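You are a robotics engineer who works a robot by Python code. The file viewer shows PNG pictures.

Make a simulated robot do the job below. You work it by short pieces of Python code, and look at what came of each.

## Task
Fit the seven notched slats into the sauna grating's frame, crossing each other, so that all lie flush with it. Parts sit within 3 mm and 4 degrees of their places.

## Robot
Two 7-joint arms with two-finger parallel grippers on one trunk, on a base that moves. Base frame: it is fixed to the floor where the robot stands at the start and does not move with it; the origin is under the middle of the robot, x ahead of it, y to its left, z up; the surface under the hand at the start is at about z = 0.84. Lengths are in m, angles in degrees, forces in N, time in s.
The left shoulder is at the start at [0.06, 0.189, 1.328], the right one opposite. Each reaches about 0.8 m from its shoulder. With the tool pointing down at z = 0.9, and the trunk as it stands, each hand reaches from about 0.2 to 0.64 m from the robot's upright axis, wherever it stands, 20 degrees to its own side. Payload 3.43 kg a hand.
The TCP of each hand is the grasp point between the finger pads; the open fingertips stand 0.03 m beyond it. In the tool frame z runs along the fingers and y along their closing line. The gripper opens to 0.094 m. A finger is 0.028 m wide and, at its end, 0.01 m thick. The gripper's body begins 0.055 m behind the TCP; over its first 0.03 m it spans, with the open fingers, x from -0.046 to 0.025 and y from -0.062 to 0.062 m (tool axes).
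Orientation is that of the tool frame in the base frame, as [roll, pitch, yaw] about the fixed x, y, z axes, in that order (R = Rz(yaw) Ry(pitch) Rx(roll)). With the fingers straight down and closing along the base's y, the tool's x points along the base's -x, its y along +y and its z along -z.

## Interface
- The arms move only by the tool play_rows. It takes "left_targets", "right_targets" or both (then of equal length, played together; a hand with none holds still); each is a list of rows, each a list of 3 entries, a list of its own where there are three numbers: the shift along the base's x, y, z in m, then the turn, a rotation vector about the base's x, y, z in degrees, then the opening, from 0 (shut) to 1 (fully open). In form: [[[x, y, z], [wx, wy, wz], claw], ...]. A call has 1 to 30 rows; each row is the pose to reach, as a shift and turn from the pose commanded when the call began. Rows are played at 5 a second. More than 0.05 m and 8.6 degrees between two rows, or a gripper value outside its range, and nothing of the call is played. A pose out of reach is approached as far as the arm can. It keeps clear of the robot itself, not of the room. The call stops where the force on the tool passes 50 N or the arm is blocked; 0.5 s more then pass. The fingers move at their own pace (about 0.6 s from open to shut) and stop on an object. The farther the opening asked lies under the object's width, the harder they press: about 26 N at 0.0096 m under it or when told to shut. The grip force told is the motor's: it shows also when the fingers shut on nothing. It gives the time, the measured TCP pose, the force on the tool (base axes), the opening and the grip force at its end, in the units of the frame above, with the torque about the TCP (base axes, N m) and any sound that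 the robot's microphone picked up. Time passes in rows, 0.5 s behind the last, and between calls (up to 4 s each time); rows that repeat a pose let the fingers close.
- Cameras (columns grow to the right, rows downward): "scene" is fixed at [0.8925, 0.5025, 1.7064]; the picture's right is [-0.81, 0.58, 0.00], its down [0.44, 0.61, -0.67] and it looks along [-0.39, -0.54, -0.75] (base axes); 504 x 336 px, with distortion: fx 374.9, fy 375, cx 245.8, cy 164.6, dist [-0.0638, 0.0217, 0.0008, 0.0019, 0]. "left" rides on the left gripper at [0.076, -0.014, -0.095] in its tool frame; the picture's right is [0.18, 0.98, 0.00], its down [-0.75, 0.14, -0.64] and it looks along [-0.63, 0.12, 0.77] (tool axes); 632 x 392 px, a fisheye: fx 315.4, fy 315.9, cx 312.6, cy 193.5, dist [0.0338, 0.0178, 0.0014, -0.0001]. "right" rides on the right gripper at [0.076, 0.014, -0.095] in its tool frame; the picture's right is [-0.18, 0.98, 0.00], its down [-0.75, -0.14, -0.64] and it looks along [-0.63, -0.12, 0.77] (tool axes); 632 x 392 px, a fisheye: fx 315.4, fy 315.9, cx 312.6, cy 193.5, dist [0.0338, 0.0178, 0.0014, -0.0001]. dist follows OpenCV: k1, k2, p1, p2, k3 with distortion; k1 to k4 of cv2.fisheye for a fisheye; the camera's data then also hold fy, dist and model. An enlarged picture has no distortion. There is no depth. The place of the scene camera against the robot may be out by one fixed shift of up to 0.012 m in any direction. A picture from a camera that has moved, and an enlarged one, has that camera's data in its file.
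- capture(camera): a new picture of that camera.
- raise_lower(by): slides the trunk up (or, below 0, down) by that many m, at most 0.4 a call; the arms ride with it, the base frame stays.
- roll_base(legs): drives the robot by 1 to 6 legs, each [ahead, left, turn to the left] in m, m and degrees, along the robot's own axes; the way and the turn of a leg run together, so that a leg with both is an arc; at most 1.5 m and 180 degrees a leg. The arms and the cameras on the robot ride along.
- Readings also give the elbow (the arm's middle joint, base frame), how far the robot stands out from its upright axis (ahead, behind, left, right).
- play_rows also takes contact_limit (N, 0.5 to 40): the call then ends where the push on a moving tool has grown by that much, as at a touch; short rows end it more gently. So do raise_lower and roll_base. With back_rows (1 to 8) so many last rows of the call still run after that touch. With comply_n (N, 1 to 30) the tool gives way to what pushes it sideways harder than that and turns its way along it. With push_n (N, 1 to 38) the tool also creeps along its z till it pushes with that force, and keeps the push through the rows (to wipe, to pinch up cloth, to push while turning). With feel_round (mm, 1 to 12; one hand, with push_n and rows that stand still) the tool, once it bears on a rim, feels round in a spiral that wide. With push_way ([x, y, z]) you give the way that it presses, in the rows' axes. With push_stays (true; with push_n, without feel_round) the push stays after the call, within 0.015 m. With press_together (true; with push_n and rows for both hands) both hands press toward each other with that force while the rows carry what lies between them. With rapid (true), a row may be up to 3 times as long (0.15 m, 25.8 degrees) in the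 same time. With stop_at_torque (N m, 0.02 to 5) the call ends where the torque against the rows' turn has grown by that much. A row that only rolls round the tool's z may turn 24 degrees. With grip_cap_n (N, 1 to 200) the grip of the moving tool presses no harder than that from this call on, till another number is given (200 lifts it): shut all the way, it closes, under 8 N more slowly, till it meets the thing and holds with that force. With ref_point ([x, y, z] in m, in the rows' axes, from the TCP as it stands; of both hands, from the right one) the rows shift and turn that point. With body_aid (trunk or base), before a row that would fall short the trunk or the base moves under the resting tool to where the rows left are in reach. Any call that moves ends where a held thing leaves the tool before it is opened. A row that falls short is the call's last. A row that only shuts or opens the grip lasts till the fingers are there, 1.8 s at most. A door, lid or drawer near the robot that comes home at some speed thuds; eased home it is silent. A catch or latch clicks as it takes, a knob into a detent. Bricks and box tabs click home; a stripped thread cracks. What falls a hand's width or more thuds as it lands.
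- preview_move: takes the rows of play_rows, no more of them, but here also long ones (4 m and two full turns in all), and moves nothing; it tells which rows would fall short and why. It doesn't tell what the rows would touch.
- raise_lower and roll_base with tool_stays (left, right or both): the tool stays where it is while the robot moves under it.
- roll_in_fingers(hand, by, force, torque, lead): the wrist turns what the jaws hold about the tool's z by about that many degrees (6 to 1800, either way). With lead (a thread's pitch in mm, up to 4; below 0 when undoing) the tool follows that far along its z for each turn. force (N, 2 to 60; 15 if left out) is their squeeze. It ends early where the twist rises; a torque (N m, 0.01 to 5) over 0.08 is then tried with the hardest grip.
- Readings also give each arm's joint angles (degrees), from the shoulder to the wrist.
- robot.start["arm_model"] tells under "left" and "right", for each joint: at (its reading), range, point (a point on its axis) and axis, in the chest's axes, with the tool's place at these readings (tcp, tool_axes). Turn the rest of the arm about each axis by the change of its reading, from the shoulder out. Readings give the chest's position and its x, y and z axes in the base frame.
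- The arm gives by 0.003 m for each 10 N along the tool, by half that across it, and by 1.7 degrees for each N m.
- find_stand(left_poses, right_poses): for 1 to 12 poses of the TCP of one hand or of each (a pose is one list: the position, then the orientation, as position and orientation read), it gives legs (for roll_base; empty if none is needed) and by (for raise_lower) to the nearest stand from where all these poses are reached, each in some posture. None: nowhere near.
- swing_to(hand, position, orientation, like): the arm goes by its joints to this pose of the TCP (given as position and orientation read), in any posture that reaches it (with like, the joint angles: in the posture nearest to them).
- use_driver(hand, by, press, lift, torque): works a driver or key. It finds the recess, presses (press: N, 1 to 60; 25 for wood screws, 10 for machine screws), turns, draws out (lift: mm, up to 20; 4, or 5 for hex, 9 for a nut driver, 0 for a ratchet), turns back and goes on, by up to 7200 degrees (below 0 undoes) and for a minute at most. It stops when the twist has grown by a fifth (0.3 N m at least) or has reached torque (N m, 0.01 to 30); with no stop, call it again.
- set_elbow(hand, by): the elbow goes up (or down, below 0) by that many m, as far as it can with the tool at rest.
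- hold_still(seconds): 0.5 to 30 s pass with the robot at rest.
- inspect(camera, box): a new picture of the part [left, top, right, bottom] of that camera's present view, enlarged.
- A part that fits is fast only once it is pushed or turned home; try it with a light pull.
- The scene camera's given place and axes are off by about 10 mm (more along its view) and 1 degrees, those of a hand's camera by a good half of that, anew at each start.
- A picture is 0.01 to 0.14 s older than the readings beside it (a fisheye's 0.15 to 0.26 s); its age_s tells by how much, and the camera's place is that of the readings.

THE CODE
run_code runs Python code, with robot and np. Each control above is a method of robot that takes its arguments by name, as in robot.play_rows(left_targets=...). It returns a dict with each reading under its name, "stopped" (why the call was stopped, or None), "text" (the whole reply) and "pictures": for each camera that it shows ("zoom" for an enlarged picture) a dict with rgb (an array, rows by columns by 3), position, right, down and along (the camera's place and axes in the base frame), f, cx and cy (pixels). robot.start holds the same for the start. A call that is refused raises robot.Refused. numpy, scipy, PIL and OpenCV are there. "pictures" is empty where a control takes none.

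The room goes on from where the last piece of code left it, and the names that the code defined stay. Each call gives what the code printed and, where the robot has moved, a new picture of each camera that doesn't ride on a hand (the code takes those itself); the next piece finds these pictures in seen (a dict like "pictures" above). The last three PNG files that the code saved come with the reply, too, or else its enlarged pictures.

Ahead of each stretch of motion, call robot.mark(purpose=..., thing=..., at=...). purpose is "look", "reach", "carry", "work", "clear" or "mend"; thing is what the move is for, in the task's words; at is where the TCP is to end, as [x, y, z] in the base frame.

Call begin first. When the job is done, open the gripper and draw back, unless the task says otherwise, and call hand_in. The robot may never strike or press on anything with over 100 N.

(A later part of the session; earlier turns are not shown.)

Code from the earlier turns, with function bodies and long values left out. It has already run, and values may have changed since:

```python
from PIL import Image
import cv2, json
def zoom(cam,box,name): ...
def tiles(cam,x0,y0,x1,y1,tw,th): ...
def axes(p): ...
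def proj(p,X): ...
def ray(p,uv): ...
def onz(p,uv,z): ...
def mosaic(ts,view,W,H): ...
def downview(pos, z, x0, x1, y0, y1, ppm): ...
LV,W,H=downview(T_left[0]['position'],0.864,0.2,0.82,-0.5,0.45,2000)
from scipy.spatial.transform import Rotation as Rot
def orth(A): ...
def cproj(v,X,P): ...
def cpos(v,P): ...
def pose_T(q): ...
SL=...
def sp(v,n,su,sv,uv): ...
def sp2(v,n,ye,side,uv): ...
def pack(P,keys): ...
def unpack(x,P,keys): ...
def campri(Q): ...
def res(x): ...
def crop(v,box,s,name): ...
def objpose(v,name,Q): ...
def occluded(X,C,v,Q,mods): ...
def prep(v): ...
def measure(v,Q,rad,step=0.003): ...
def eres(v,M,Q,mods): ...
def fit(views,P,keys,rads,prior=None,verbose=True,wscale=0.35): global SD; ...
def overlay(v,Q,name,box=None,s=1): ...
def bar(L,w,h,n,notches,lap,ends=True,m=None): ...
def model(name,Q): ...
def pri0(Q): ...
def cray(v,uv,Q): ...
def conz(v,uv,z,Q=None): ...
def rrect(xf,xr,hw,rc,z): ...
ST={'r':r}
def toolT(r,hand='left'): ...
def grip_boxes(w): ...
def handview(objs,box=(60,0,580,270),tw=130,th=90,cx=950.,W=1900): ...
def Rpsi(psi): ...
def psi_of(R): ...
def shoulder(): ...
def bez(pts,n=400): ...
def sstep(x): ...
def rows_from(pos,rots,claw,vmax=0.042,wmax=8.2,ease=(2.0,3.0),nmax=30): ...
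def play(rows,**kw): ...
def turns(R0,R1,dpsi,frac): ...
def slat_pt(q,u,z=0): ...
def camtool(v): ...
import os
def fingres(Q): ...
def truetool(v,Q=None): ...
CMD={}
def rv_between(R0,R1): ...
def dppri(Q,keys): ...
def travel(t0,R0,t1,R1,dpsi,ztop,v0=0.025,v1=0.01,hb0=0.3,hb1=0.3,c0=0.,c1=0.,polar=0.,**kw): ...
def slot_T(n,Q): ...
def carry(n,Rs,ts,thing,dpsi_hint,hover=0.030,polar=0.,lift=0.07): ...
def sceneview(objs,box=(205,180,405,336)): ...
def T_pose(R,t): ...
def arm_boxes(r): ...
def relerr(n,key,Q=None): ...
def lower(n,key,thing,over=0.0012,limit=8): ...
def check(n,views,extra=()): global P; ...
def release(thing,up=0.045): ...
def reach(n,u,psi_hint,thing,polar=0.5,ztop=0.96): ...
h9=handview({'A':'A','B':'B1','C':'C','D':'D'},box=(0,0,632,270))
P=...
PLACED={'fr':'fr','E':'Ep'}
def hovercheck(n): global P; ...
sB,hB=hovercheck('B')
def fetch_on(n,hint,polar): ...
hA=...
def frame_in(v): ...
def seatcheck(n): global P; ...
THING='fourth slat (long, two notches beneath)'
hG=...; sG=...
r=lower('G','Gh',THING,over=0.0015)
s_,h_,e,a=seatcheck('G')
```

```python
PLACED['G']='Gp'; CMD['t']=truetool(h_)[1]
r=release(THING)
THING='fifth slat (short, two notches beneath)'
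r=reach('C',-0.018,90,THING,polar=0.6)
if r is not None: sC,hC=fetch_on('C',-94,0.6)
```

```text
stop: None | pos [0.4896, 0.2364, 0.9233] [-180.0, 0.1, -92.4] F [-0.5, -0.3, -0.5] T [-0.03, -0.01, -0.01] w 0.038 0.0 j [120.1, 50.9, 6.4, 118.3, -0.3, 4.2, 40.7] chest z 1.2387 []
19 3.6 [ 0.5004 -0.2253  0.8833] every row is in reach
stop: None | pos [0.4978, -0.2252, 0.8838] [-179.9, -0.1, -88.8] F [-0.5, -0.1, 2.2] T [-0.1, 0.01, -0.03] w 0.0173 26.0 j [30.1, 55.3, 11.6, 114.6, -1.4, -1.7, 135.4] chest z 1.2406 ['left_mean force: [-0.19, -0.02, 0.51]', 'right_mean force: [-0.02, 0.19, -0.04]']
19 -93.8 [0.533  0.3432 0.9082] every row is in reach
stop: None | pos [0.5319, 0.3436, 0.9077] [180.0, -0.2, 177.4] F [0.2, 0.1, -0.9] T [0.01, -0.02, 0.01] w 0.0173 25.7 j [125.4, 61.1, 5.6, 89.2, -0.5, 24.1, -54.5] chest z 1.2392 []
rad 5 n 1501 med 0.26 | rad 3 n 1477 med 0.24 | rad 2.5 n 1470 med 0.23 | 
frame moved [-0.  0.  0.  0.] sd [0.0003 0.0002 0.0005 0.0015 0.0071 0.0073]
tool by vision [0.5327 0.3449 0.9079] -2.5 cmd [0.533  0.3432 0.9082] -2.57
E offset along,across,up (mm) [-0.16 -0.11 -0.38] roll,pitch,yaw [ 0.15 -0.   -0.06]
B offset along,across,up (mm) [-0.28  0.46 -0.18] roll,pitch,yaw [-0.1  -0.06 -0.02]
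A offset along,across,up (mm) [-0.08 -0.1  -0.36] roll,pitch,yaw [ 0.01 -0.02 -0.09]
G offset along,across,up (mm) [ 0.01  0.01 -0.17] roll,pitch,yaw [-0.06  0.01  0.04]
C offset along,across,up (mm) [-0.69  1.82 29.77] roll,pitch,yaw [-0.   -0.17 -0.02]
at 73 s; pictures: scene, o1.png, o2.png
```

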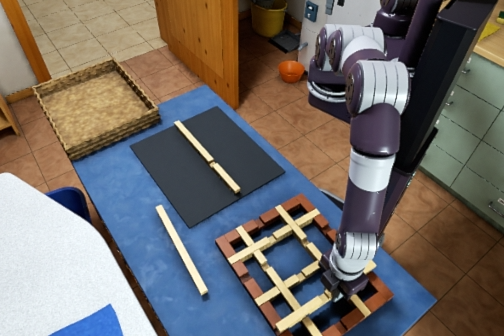

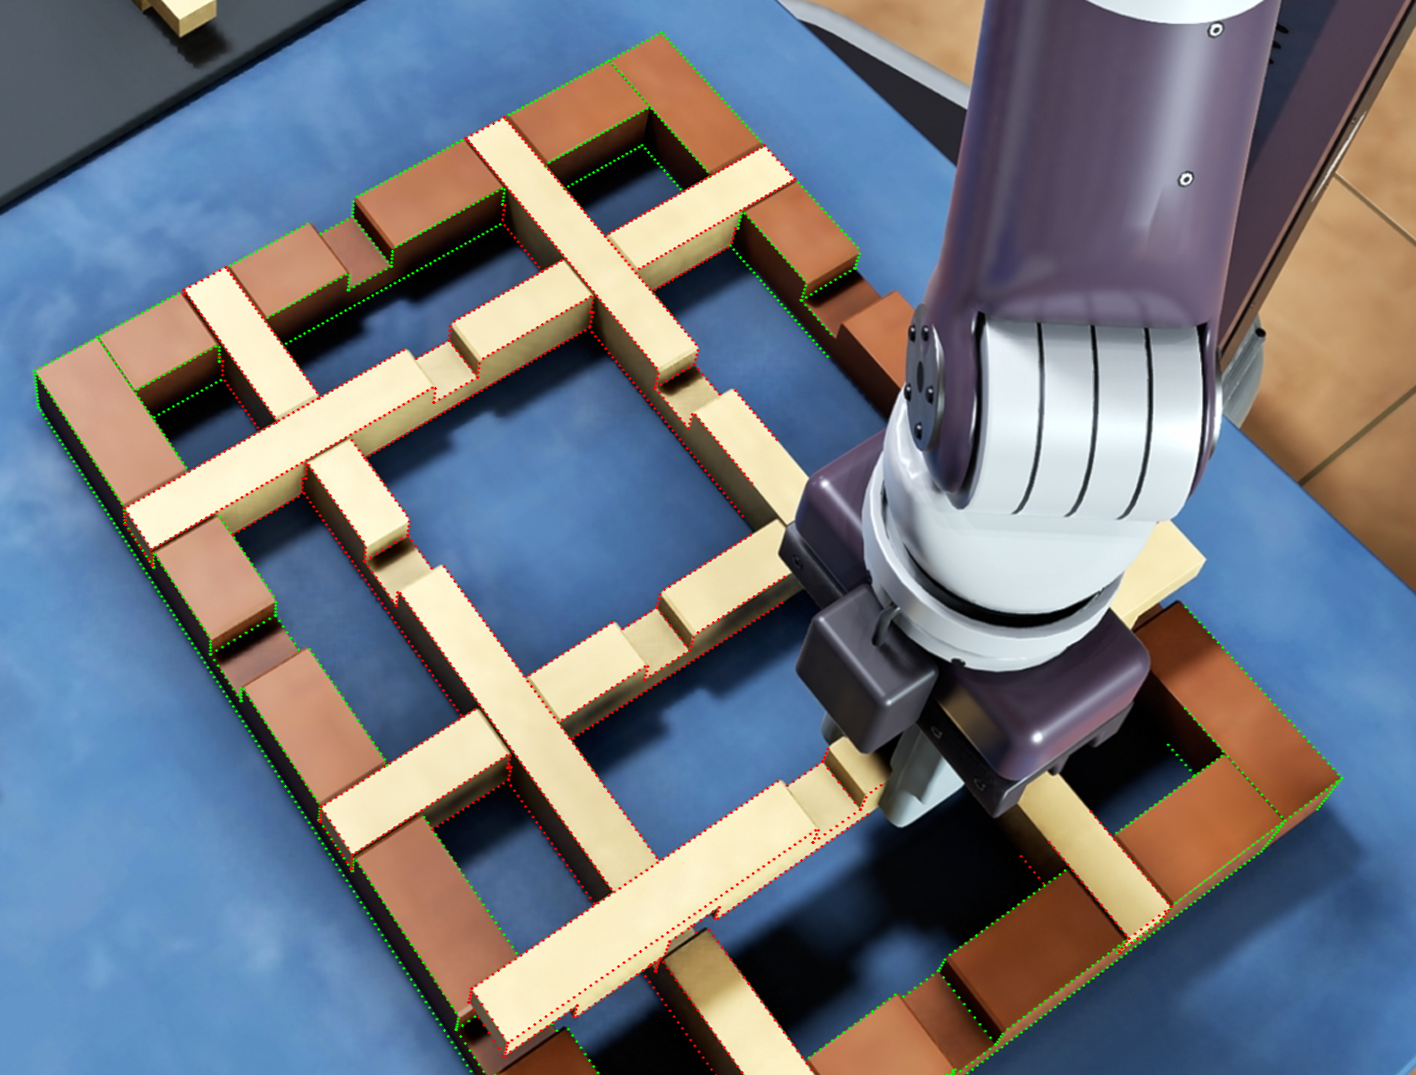

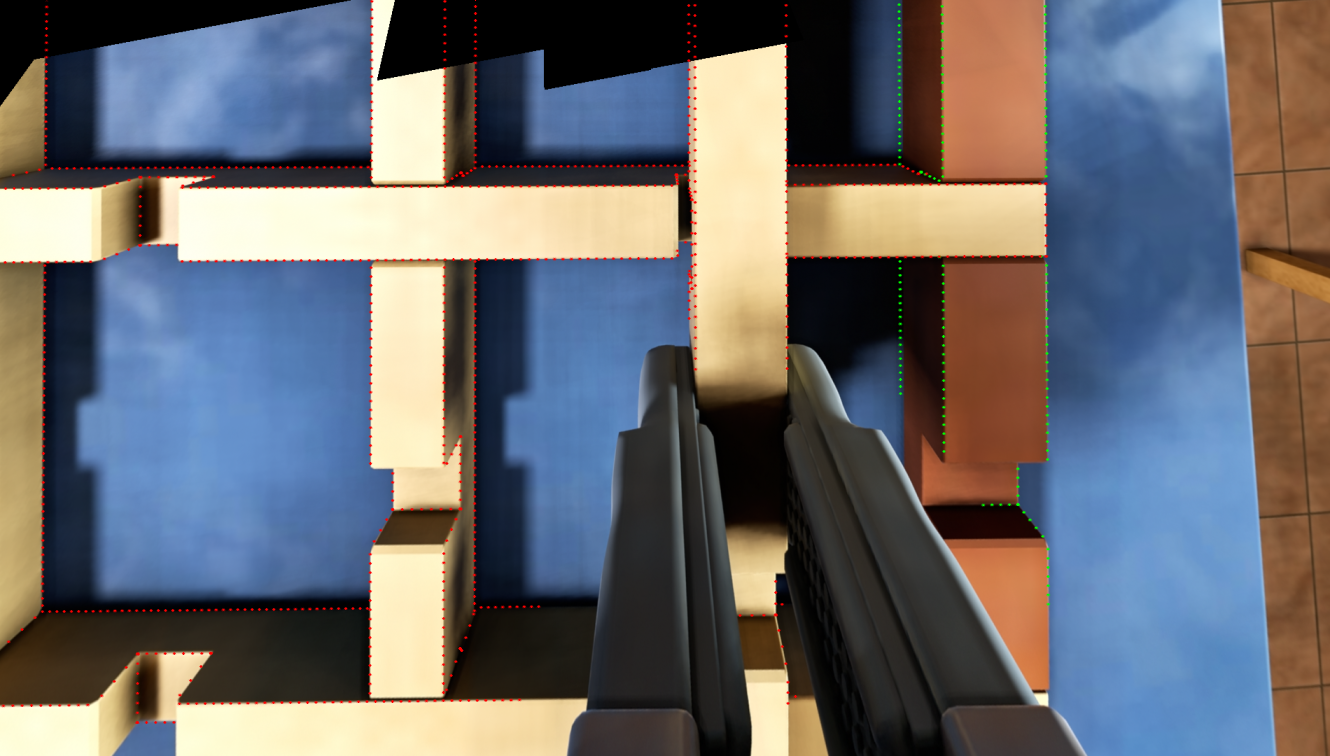

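```python
CMD['t']=truetool(hC)[1]
r=lower('C','Ch',THING,over=0.0012)
s_,h_,e,a=seatcheck('C')
```

```text
corr [  0.65  -1.86 -29.72] [0.01 0.17 0.02]
stop: None | pos [0.5331, 0.3429, 0.8779] [179.9, -0.1, 177.4] F [0.3, 1.9, 1.3] T [0.03, 0.03, 0.0] w 0.0173 26.5 j [125.2, 65.3, 6.5, 86.2, -0.6, 21.8, -54.2] chest z 1.2392 []
[0.5334 0.343  0.877 ]
frame moved [ 0.   -0.09  0.   -0.07]
tool by vision [0.5327 0.3426 0.8779] -2.51 cmd [0.5334 0.343  0.877 ] -2.56
C offset along,across,up (mm) [-0.47 -0.37 -0.41] roll,pitch,yaw [ 0.07 -0.1  -0.  ]
at 75 s; pictures: scene, o1.png
```

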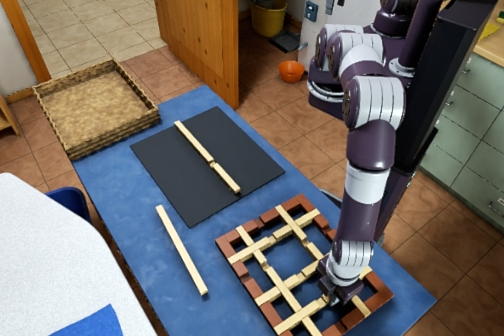

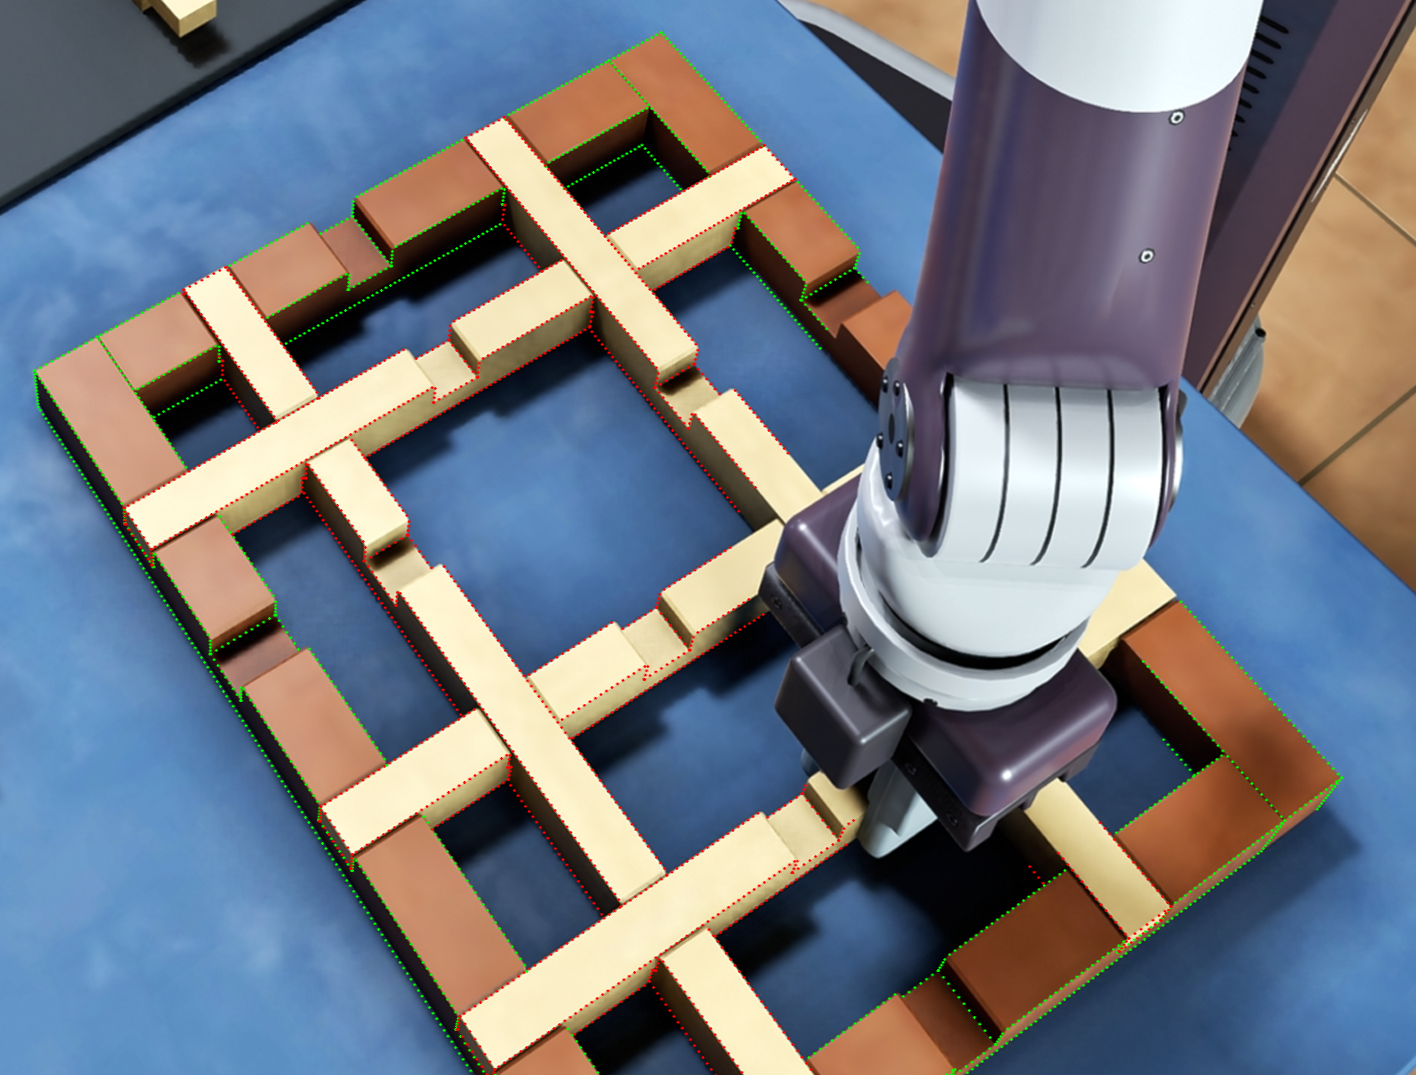

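```python
PLACED['C']='Cp'; CMD['t']=0.5*(truetool(h_)[1]+CMD['t'])
r=release(THING)
THING='sixth slat (long, three notches beneath)'
r=reach('D',-0.013,-89,THING,polar=0.5)
if r is not None: sD,hD=fetch_on('D',176,0.7)
```

```text
stop: None | pos [0.5337, 0.3419, 0.9249] [179.9, -0.1, 177.4] F [-0.2, -0.4, 0.6] T [-0.03, 0.02, -0.04] w 0.0379 0.1 j [125.1, 58.4, 6.1, 90.6, -0.5, 24.7, -54.2] chest z 1.2392 []
20 -86.2 [ 0.5468 -0.1933  0.8833] every row is in reach
stop: None | pos [0.5468, -0.1958, 0.8826] [179.9, -0.4, 91.0] F [-0.4, -0.4, 0.0] T [0.04, -0.01, 0.0] w 0.0171 26.4 j [39.0, 50.9, 21.1, 104.0, -5.2, 4.0, -49.9] chest z 1.2393 ['left_mean force: [-0.01, -0.2, -0.15]', 'right_mean force: [0.04, 0.14, 0.06]']
26 176.2 [0.5602 0.2349 0.9082] every row is in reach
stop: None | pos [0.5613, 0.2349, 0.9082] [-179.9, -0.1, -92.7] F [-0.7, 0.0, -0.4] T [0.0, 0.04, -0.01] w 0.0171 26.2 j [112.0, 51.4, 16.4, 98.7, 0.7, 13.5, 47.6] chest z 1.2407 []
rad 5 n 1671 med 0.28 | rad 3 n 1643 med 0.27 | rad 2.5 n 1600 med 0.27 | 
frame moved [ 0.     -0.      0.     -0.0002] sd [0.0003 0.0003 0.0009 0.0027 0.0065 0.0077]
tool by vision [0.5604 0.2349 0.9081] 87.37 cmd [0.5602 0.2349 0.9082] 87.42
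E offset along,across,up (mm) [-0.14  0.   -0.36] roll,pitch,yaw [ 0.15 -0.01 -0.06]
B offset along,across,up (mm) [-0.56  0.43 -0.3 ] roll,pitch,yaw [-0.09 -0.05 -0.01]
A offset along,across,up (mm) [-0.05 -0.14 -0.44] roll,pitch,yaw [-0.01 -0.01 -0.1 ]
G offset along,across,up (mm) [-0.14  0.06 -0.14] roll,pitch,yaw [-0.08  0.    0.05]
C offset along,across,up (mm) [-0.6  -0.36 -0.43] roll,pitch,yaw [ 0.06 -0.09  0.03]
D offset along,across,up (mm) [-2.89 -0.04 29.88] roll,pitch,yaw [ 0.07  0.01 -0.02]
at 88 s; pictures: scene, o1.png, o2.png
```

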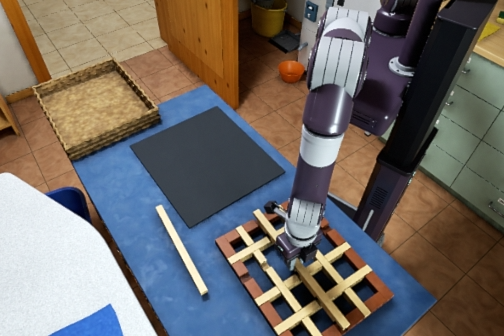

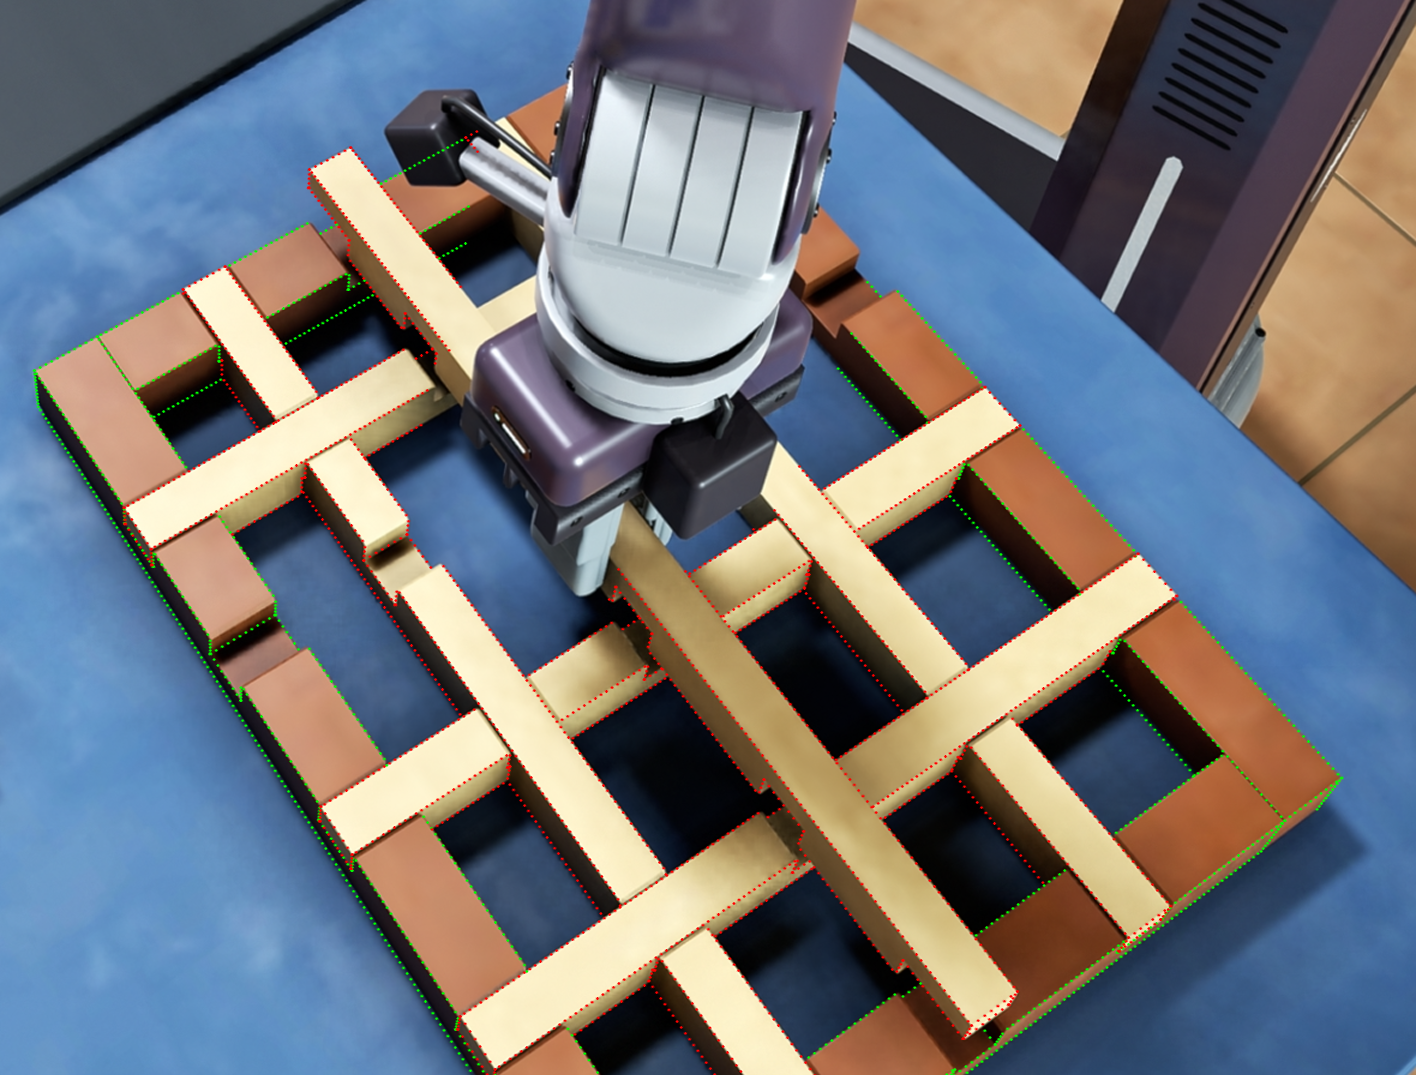

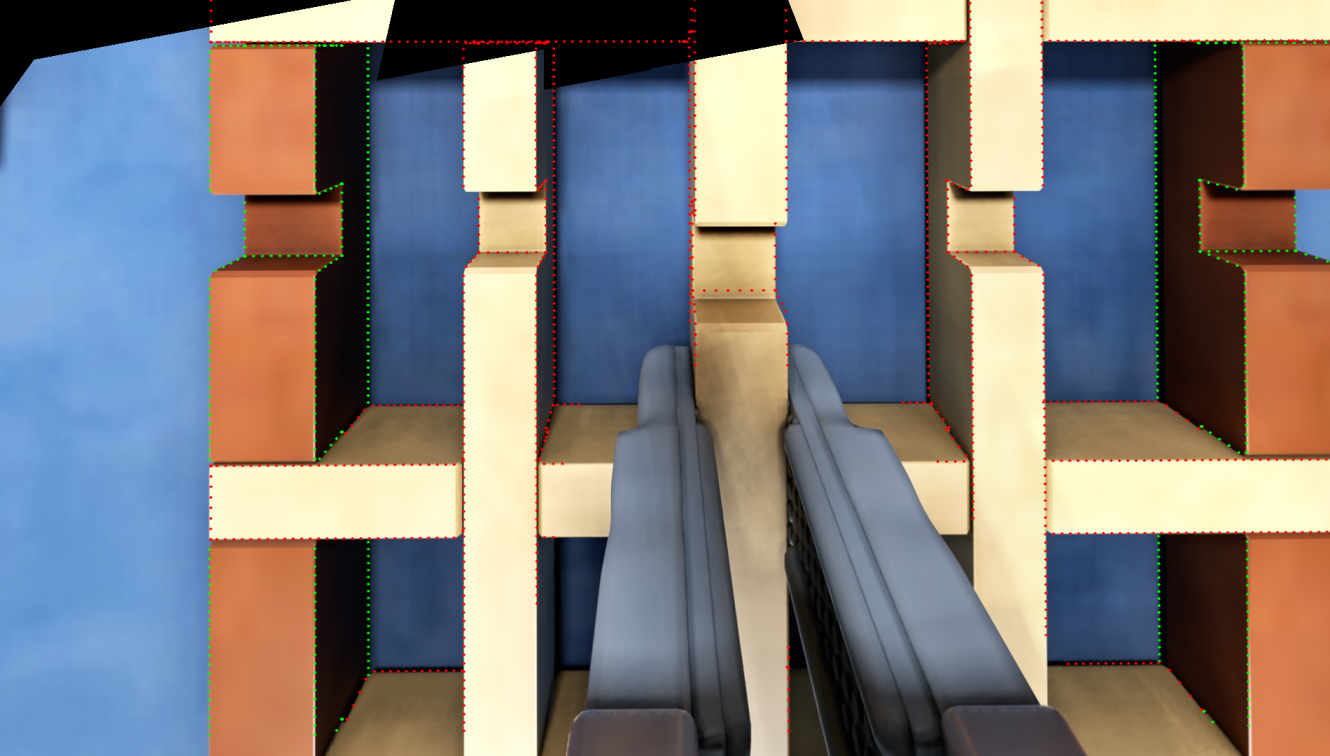

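```python
def refine(n,s,h,du=0.,rads=(3,2.5,2.5)):
    global P
    key=n+'h'; R,t=pose_T(P[key]); P[key][:3]=t+R@[du,0,0]; p0=P[key].copy(); ks=[key,h['dpose']]
    P=fit([s,h],P,ks,list(rads),lambda Q:np.r_[dppri(Q,ks),(Q[key]-p0)/np.array([.005,.005,.003,.02,.02,.01])])
    relerr(n,key)
refine('D',sD,hD,0.0017)
def endcrop(v,n,key,name,half=70,s=4):
    R,t=pose_T(P[key]); L=P['dim'][0 if SL[n][0]=='s' else 1]; ims=[]
    for u in (-L/2+0.012,L/2-0.012):
        c=cproj(v,t+R@[u,0,-0.01],P).astype(int); b=(max(0,c[0]-half),max(0,c[1]-half),c[0]+half,c[1]+half)
        overlay(v,P,'/tmp/t.png',b,s); ims.append(Image.open('/tmp/t.png').copy())
    a=Image.new('RGB',(half*4*s,half*2*s)); a.paste(ims[0],(0,0)); a.paste(ims[1],(half*2*s,0)); a.save(name)
endcrop(sD,'D','Dh','o1.png'); overlay(hD,P,'o2.png',(600,200,1550,800),1.2)
```

```text
rad 3 n 1619 med 0.27 | rad 2.5 n 1584 med 0.26 | rad 2.5 n 1583 med 0.26 | 
D offset along,across,up (mm) [-1.1  -0.11 30.  ] roll,pitch,yaw [ 0.15 -0.12 -0.07]
at 88 s; pictures: t.png, o1.png, o2.png
```

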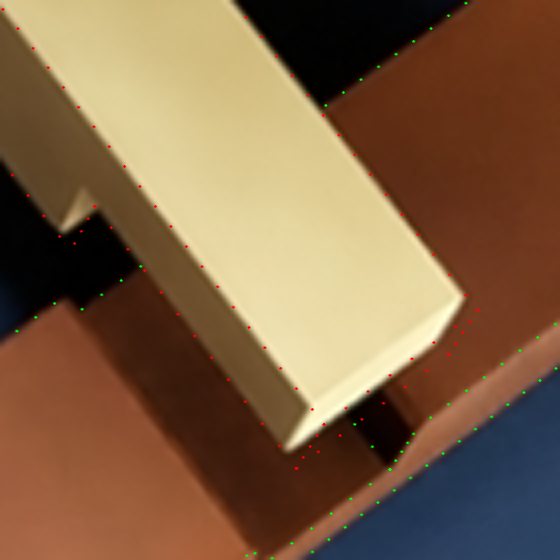

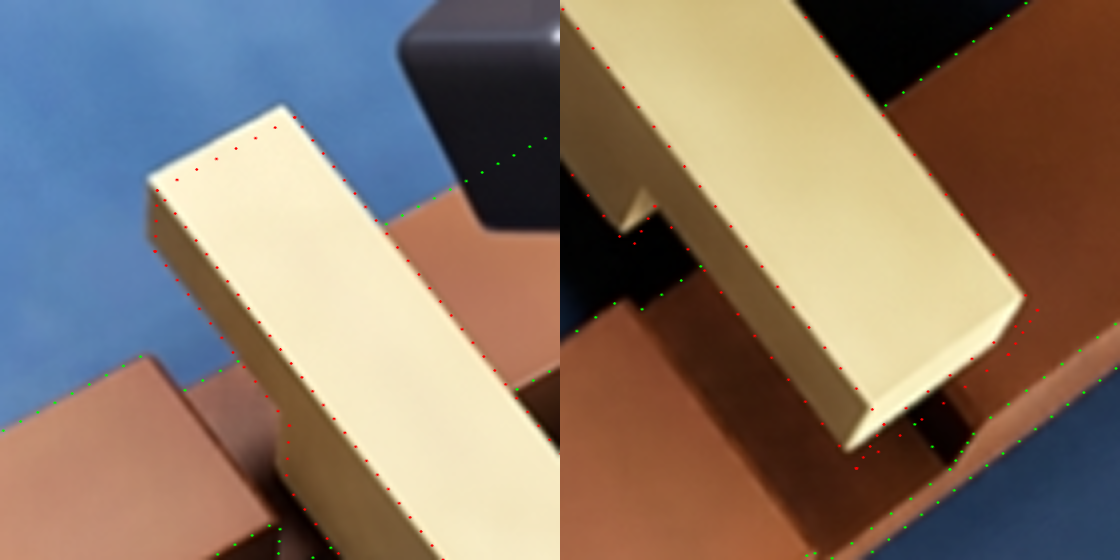

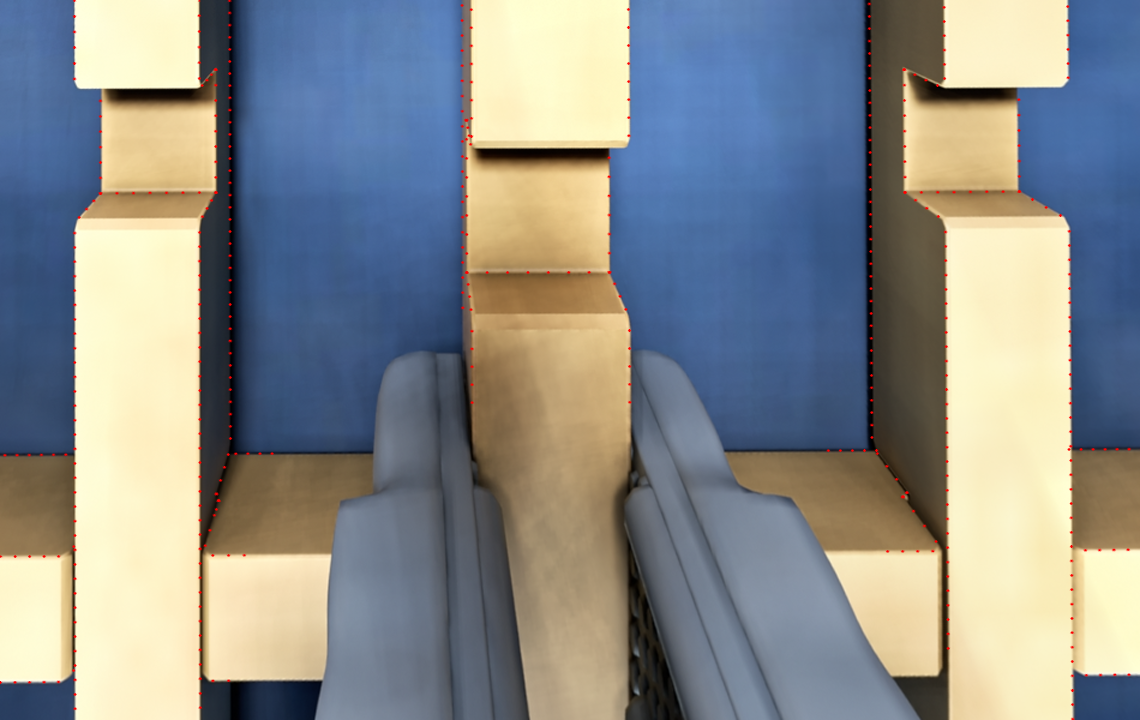

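```python
objs=dict(PLACED); objs['D']='Dh'
sD2=sceneview(objs); hD2=handview(objs,box=(0,0,632,270))
print('scene diff',np.abs(sD2['rgb'].astype(int)-sD['rgb']).mean(),'hand diff',np.abs(hD2['rgb'].astype(int)-hD['rgb']).mean(),hD['position'],hD2['position'])
P=fit([hD2],P,[hD2['dpose']],[12,8,4],lambda Q:Q[hD2['dpose']]/.003,verbose=False)
for nm,v in (('old',hD),('new',hD2)):
    w=dict(v); w['skip']=['D']; Q=fit([w],P,[v['dpose']],[6,4,2.5],lambda Q:Q[v['dpose']]/.003,verbose=False); print(nm,'tool',truetool(v,Q)[1],Rot.from_matrix(truetool(v,Q)[0]).as_euler('xyz',degrees=True))
for nm,v in (('old',sD),('new',sD2)):
    p0=P['Dh'].copy(); Q=fit([v],P,['Dh'],[8,5,3,2.5],lambda Q:(Q['Dh']-p0)/np.array([.005,.005,.0003,.02,.002,.002]),verbose=False); print(nm,end=' '); relerr('D','Dh',Q)
refine('D',sD2,hD2,0,(6,4,3,2.5))
endcrop(sD2,'D','Dh','o1.png'); overlay(hD2,P,'o2.png',(600,200,1550,800),1.2); overlay(LV,P,'o3.png',(200,640,860,760),2.5)
```

```text
scene diff 0.5280219440320331 hand diff 3.7215601039636126 [0.5698 0.1559 1.0036] [0.5698 0.1559 1.0036]
old tool [0.5605 0.2349 0.9081] [-179.8769   -0.1973  -92.6245]
new tool [0.5605 0.2349 0.9081] [-179.8779   -0.197   -92.6239]
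old D offset along,across,up (mm) [-2.88 -0.13 30.01] roll,pitch,yaw [ 0.15 -0.11 -0.05]
new D offset along,across,up (mm) [-2.88 -0.13 30.01] roll,pitch,yaw [ 0.15 -0.11 -0.05]
rad 6 n 1666 med 0.29 | rad 4 n 1654 med 0.28 | rad 3 n 1634 med 0.27 | rad 2.5 n 1599 med 0.25 | 
D offset along,across,up (mm) [-2.9  -0.07 29.93] roll,pitch,yaw [ 0.18 -0.02 -0.03]
at 88 s; pictures: o1.png, o2.png, o3.png
```

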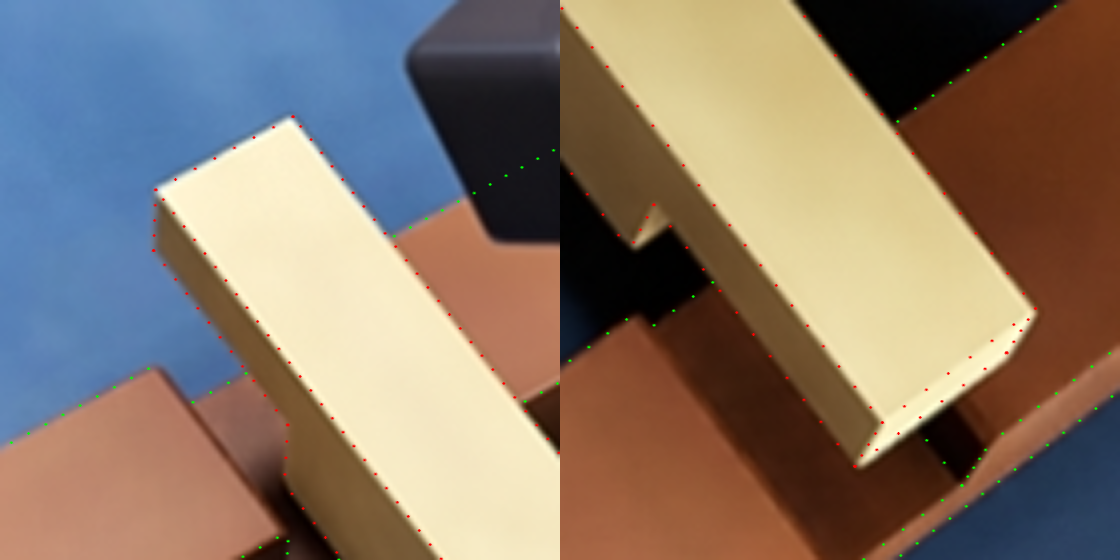

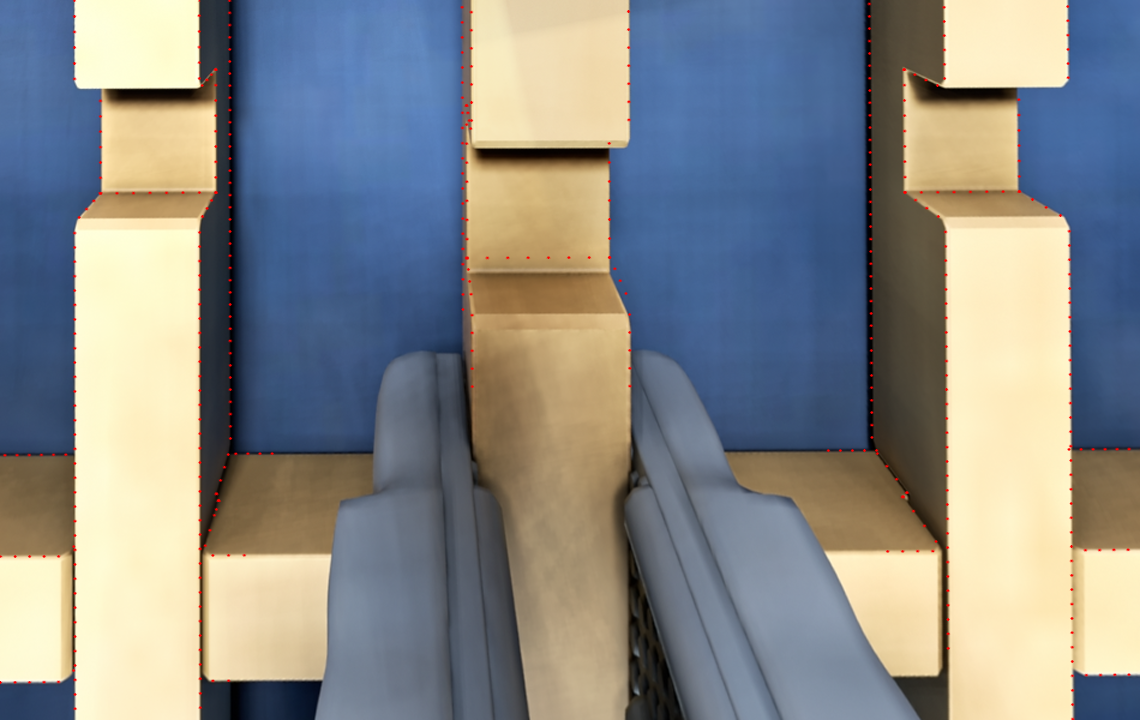

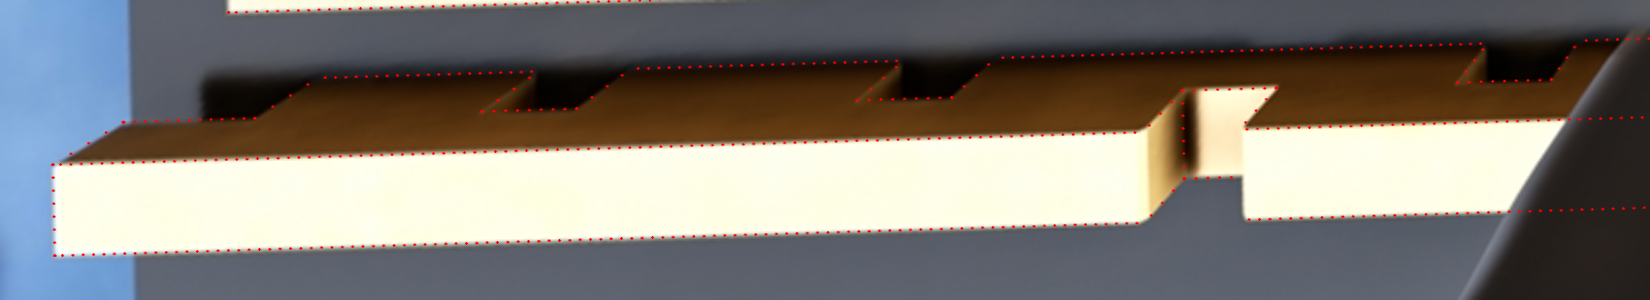

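```python
R,t=pose_T(P['Dh']); ims=[]
for u in (P['ny'][0],P['ny'][2],P['ny'][3]):
    c=cproj(sD2,t+R@[u,0,-0.02],P).astype(int); b=(c[0]-60,c[1]-60,c[0]+60,c[1]+60)
    overlay(sD2,P,'/tmp/t.png',b,4); ims.append(Image.open('/tmp/t.png').copy())
a=Image.new('RGB',(1440,480)); [a.paste(im,(480*i,0)) for i,im in enumerate(ims)]; a.save('o1.png')
ims=[]
for v in (h9,hB,hG,hD2):
    ims.append(Image.fromarray(v['rgb']).crop((900,280,1200,560)))
a=Image.new('RGB',(1200,280)); [a.paste(im,(300*i,0)) for i,im in enumerate(ims)]; a.resize((1800,420)).save('o2.png')
overlay(h9,P,'o3.png',(250,0,900,1080),0.8)
for v,k in ((hB,'Bh'),(hG,'Gh'),(hD2,'Dh')):
    Rt,tt=truetool(v); R,t=pose_T(P[k]); print(k,'tool in slat',np.round((tt-t)@R*1e3,2))
```

```text
Bh tool in slat [-13.97  -0.18  13.26]
Gh tool in slat [-12.37  -0.17  12.28]
Dh tool in slat [-10.07  -0.12  12.95]
at 88 s; pictures: o1.png, o2.png, o3.png
```

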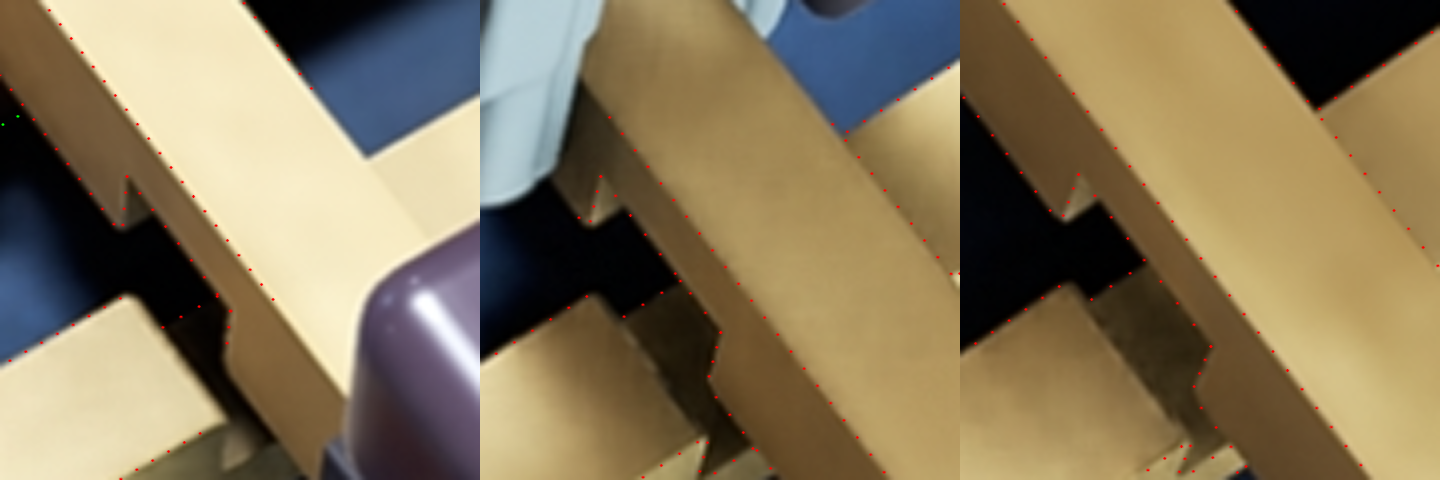

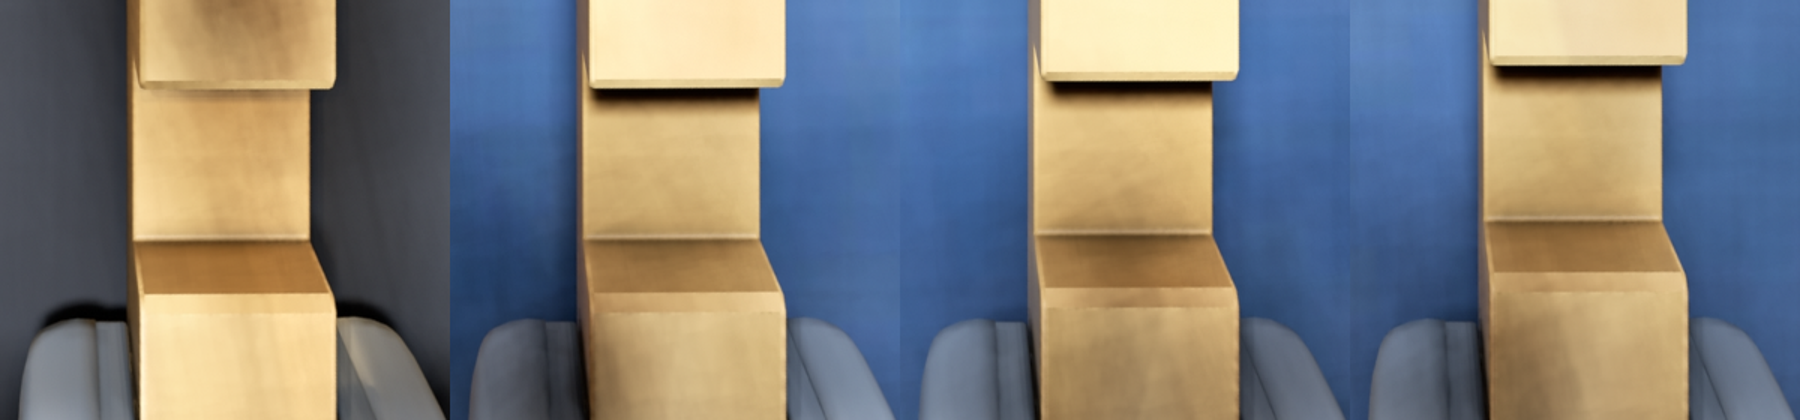

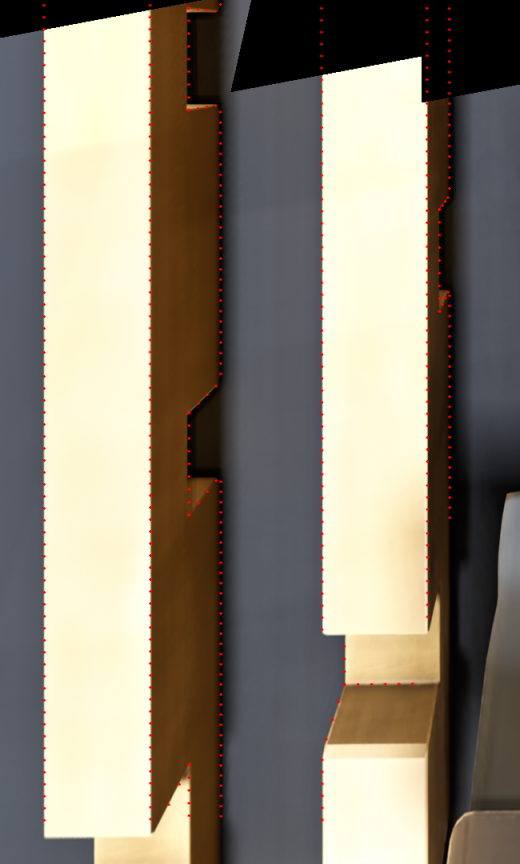

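```python
a=Image.new('RGB',(1500,500))
for i,(s,h) in enumerate(((sB,hB),(sG,hG),(sD2,hD2))):
    Rt,tt=truetool(h)
    X=np.array([[x,y,z] for x in (-0.014,0.014) for y in (-0.019,-0.009) for z in (0.03,0.008)])@Rt.T+tt
    q=cproj(s,X,P); c=q.mean(0).astype(int)
    im=cv2.resize(s['rgb'][c[1]-50:c[1]+50,c[0]-50:c[0]+50],None,fx=5,fy=5,interpolation=cv2.INTER_CUBIC)
    for w in (q-c+50+0.5)*5: cv2.circle(im,(int(w[0]),int(w[1])),3,(255,0,0),-1)
    a.paste(Image.fromarray(im),(500*i,0))
a.save('o1.png')
z=robot.inspect(camera='scene',box=[260,220,344,276]); print(z['pictures']['zoom']['age_s'],z.get('taken'))
z=robot.inspect(camera='left',box=[260,60,390,150]); print(z['pictures']['zoom']['age_s'],ST['r']['clock'])
```

```text
0.066 None
0.212 88.3
at 88 s; pictures: o1.png
```

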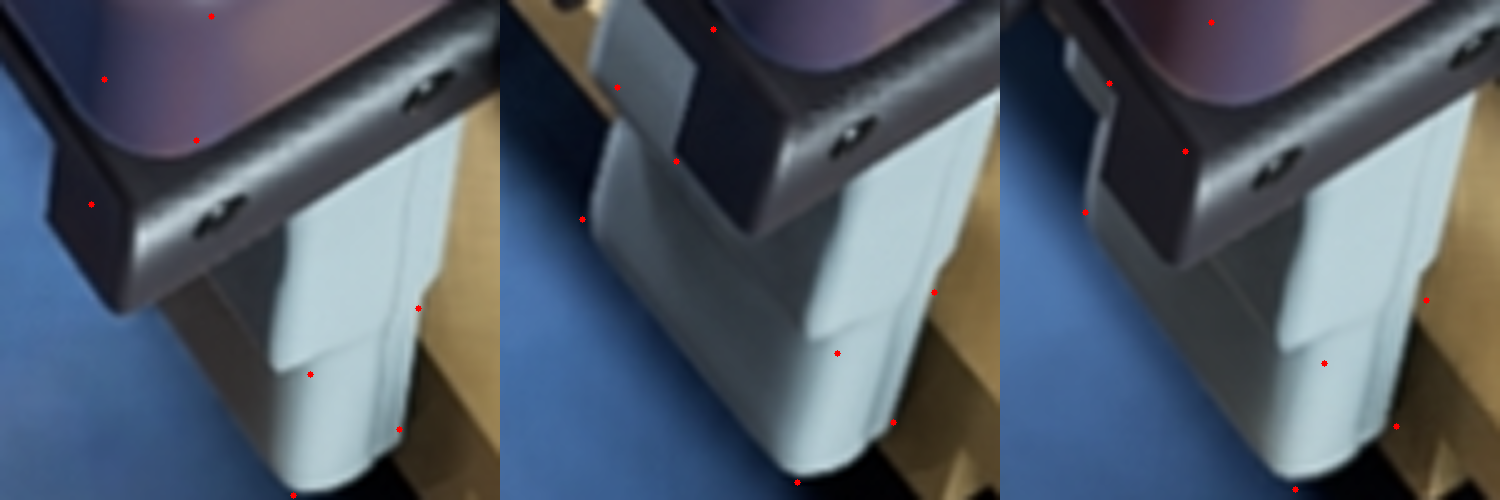

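```python
r=robot.hold_still(seconds=0.5); ST['r']=r; print(r['left_position'],r['left_orientation'],r['clock'])
sD,hD=hovercheck('D')
endcrop(sD,'D','Dh','o1.png'); overlay(hD,P,'o2.png',(600,200,1550,800),1.2); os.remove('/tmp/t.png')
```

```text
[0.5614, 0.2349, 0.9082] [-179.9, -0.2, -92.7] 88.8
rad 5 n 1668 med 0.29 | rad 3 n 1638 med 0.27 | rad 2.5 n 1615 med 0.26 | 
frame moved [-0.  0. -0.  0.] sd [0.0002 0.0002 0.0005 0.0023 0.006  0.0077]
tool by vision [0.5608 0.2336 0.9083] 87.36 cmd [0.5602 0.2349 0.9082] 87.42
E offset along,across,up (mm) [-0.13  0.   -0.33] roll,pitch,yaw [ 0.15 -0.03 -0.06]
B offset along,across,up (mm) [-0.57  0.45 -0.4 ] roll,pitch,yaw [-0.08 -0.04 -0.02]
A offset along,across,up (mm) [-0.05 -0.16 -0.48] roll,pitch,yaw [ 0.01  0.01 -0.1 ]
G offset along,across,up (mm) [-0.12  0.07 -0.09] roll,pitch,yaw [-0.1   0.    0.02]
C offset along,across,up (mm) [-0.64 -0.36 -0.45] roll,pitch,yaw [ 0.04 -0.07  0.02]
D offset along,across,up (mm) [-2.69 -0.62 31.  ] roll,pitch,yaw [ 0.02 -0.14 -0.08]
at 89 s; pictures: scene, o1.png, o2.png
```

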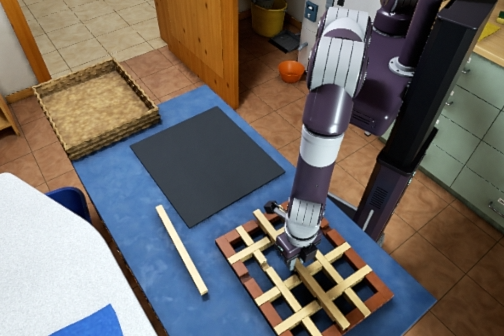

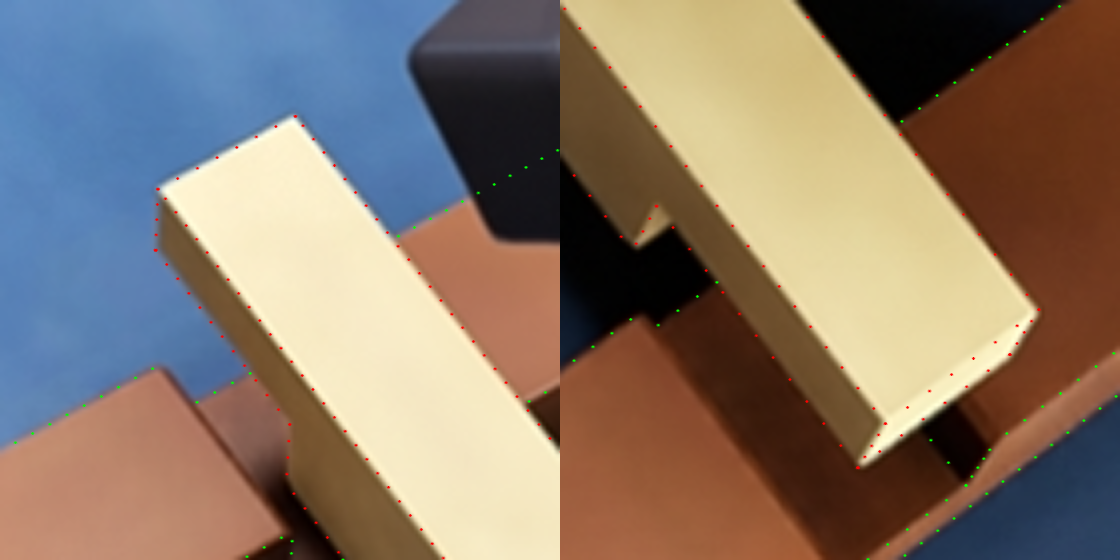

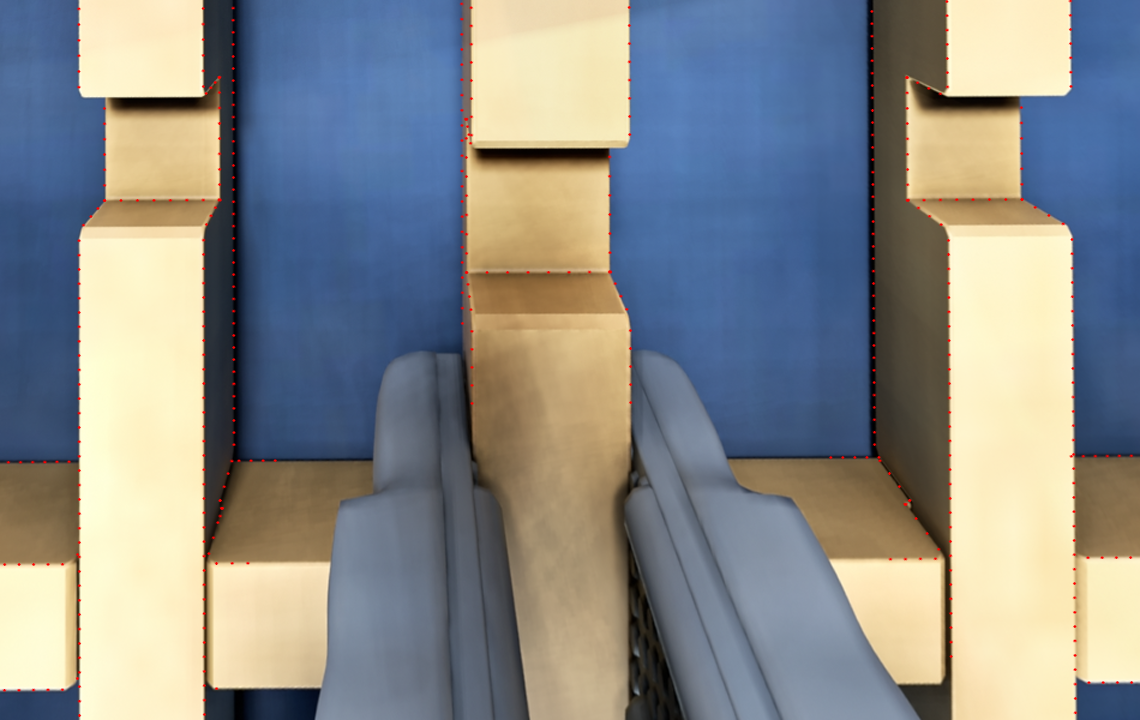

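```python
CMD['t']=truetool(hD)[1]
R_,t_=pose_T(P['Dh']); P['Dh'][:3]=t_+R_@[0.0002,0,-0.0003]
r=lower('D','Dh',THING,over=0.0012)
s_,h_,e,a=seatcheck('D')
```

```text
corr [ -0.5    2.54 -30.67] [-0.14 -0.02  0.08]
stop: None | pos [0.5608, 0.2363, 0.8773] [-179.9, -0.3, -92.6] F [-1.6, 1.2, -0.5] T [0.05, 0.05, 0.09] w 0.0171 25.7 j [112.4, 56.6, 17.1, 94.8, 1.6, 11.6, 46.4] chest z 1.2407 []
[0.5603 0.2362 0.8765]
frame moved [ 0.02 -0.01 -0.    0.17]
tool by vision [0.5602 0.2358 0.8768] 87.37 cmd [0.5603 0.2362 0.8765] 87.51
D offset along,across,up (mm) [-0.52  0.16 -0.64] roll,pitch,yaw [-0.06  0.06 -0.07]
at 91 s; pictures: scene, o1.png
```

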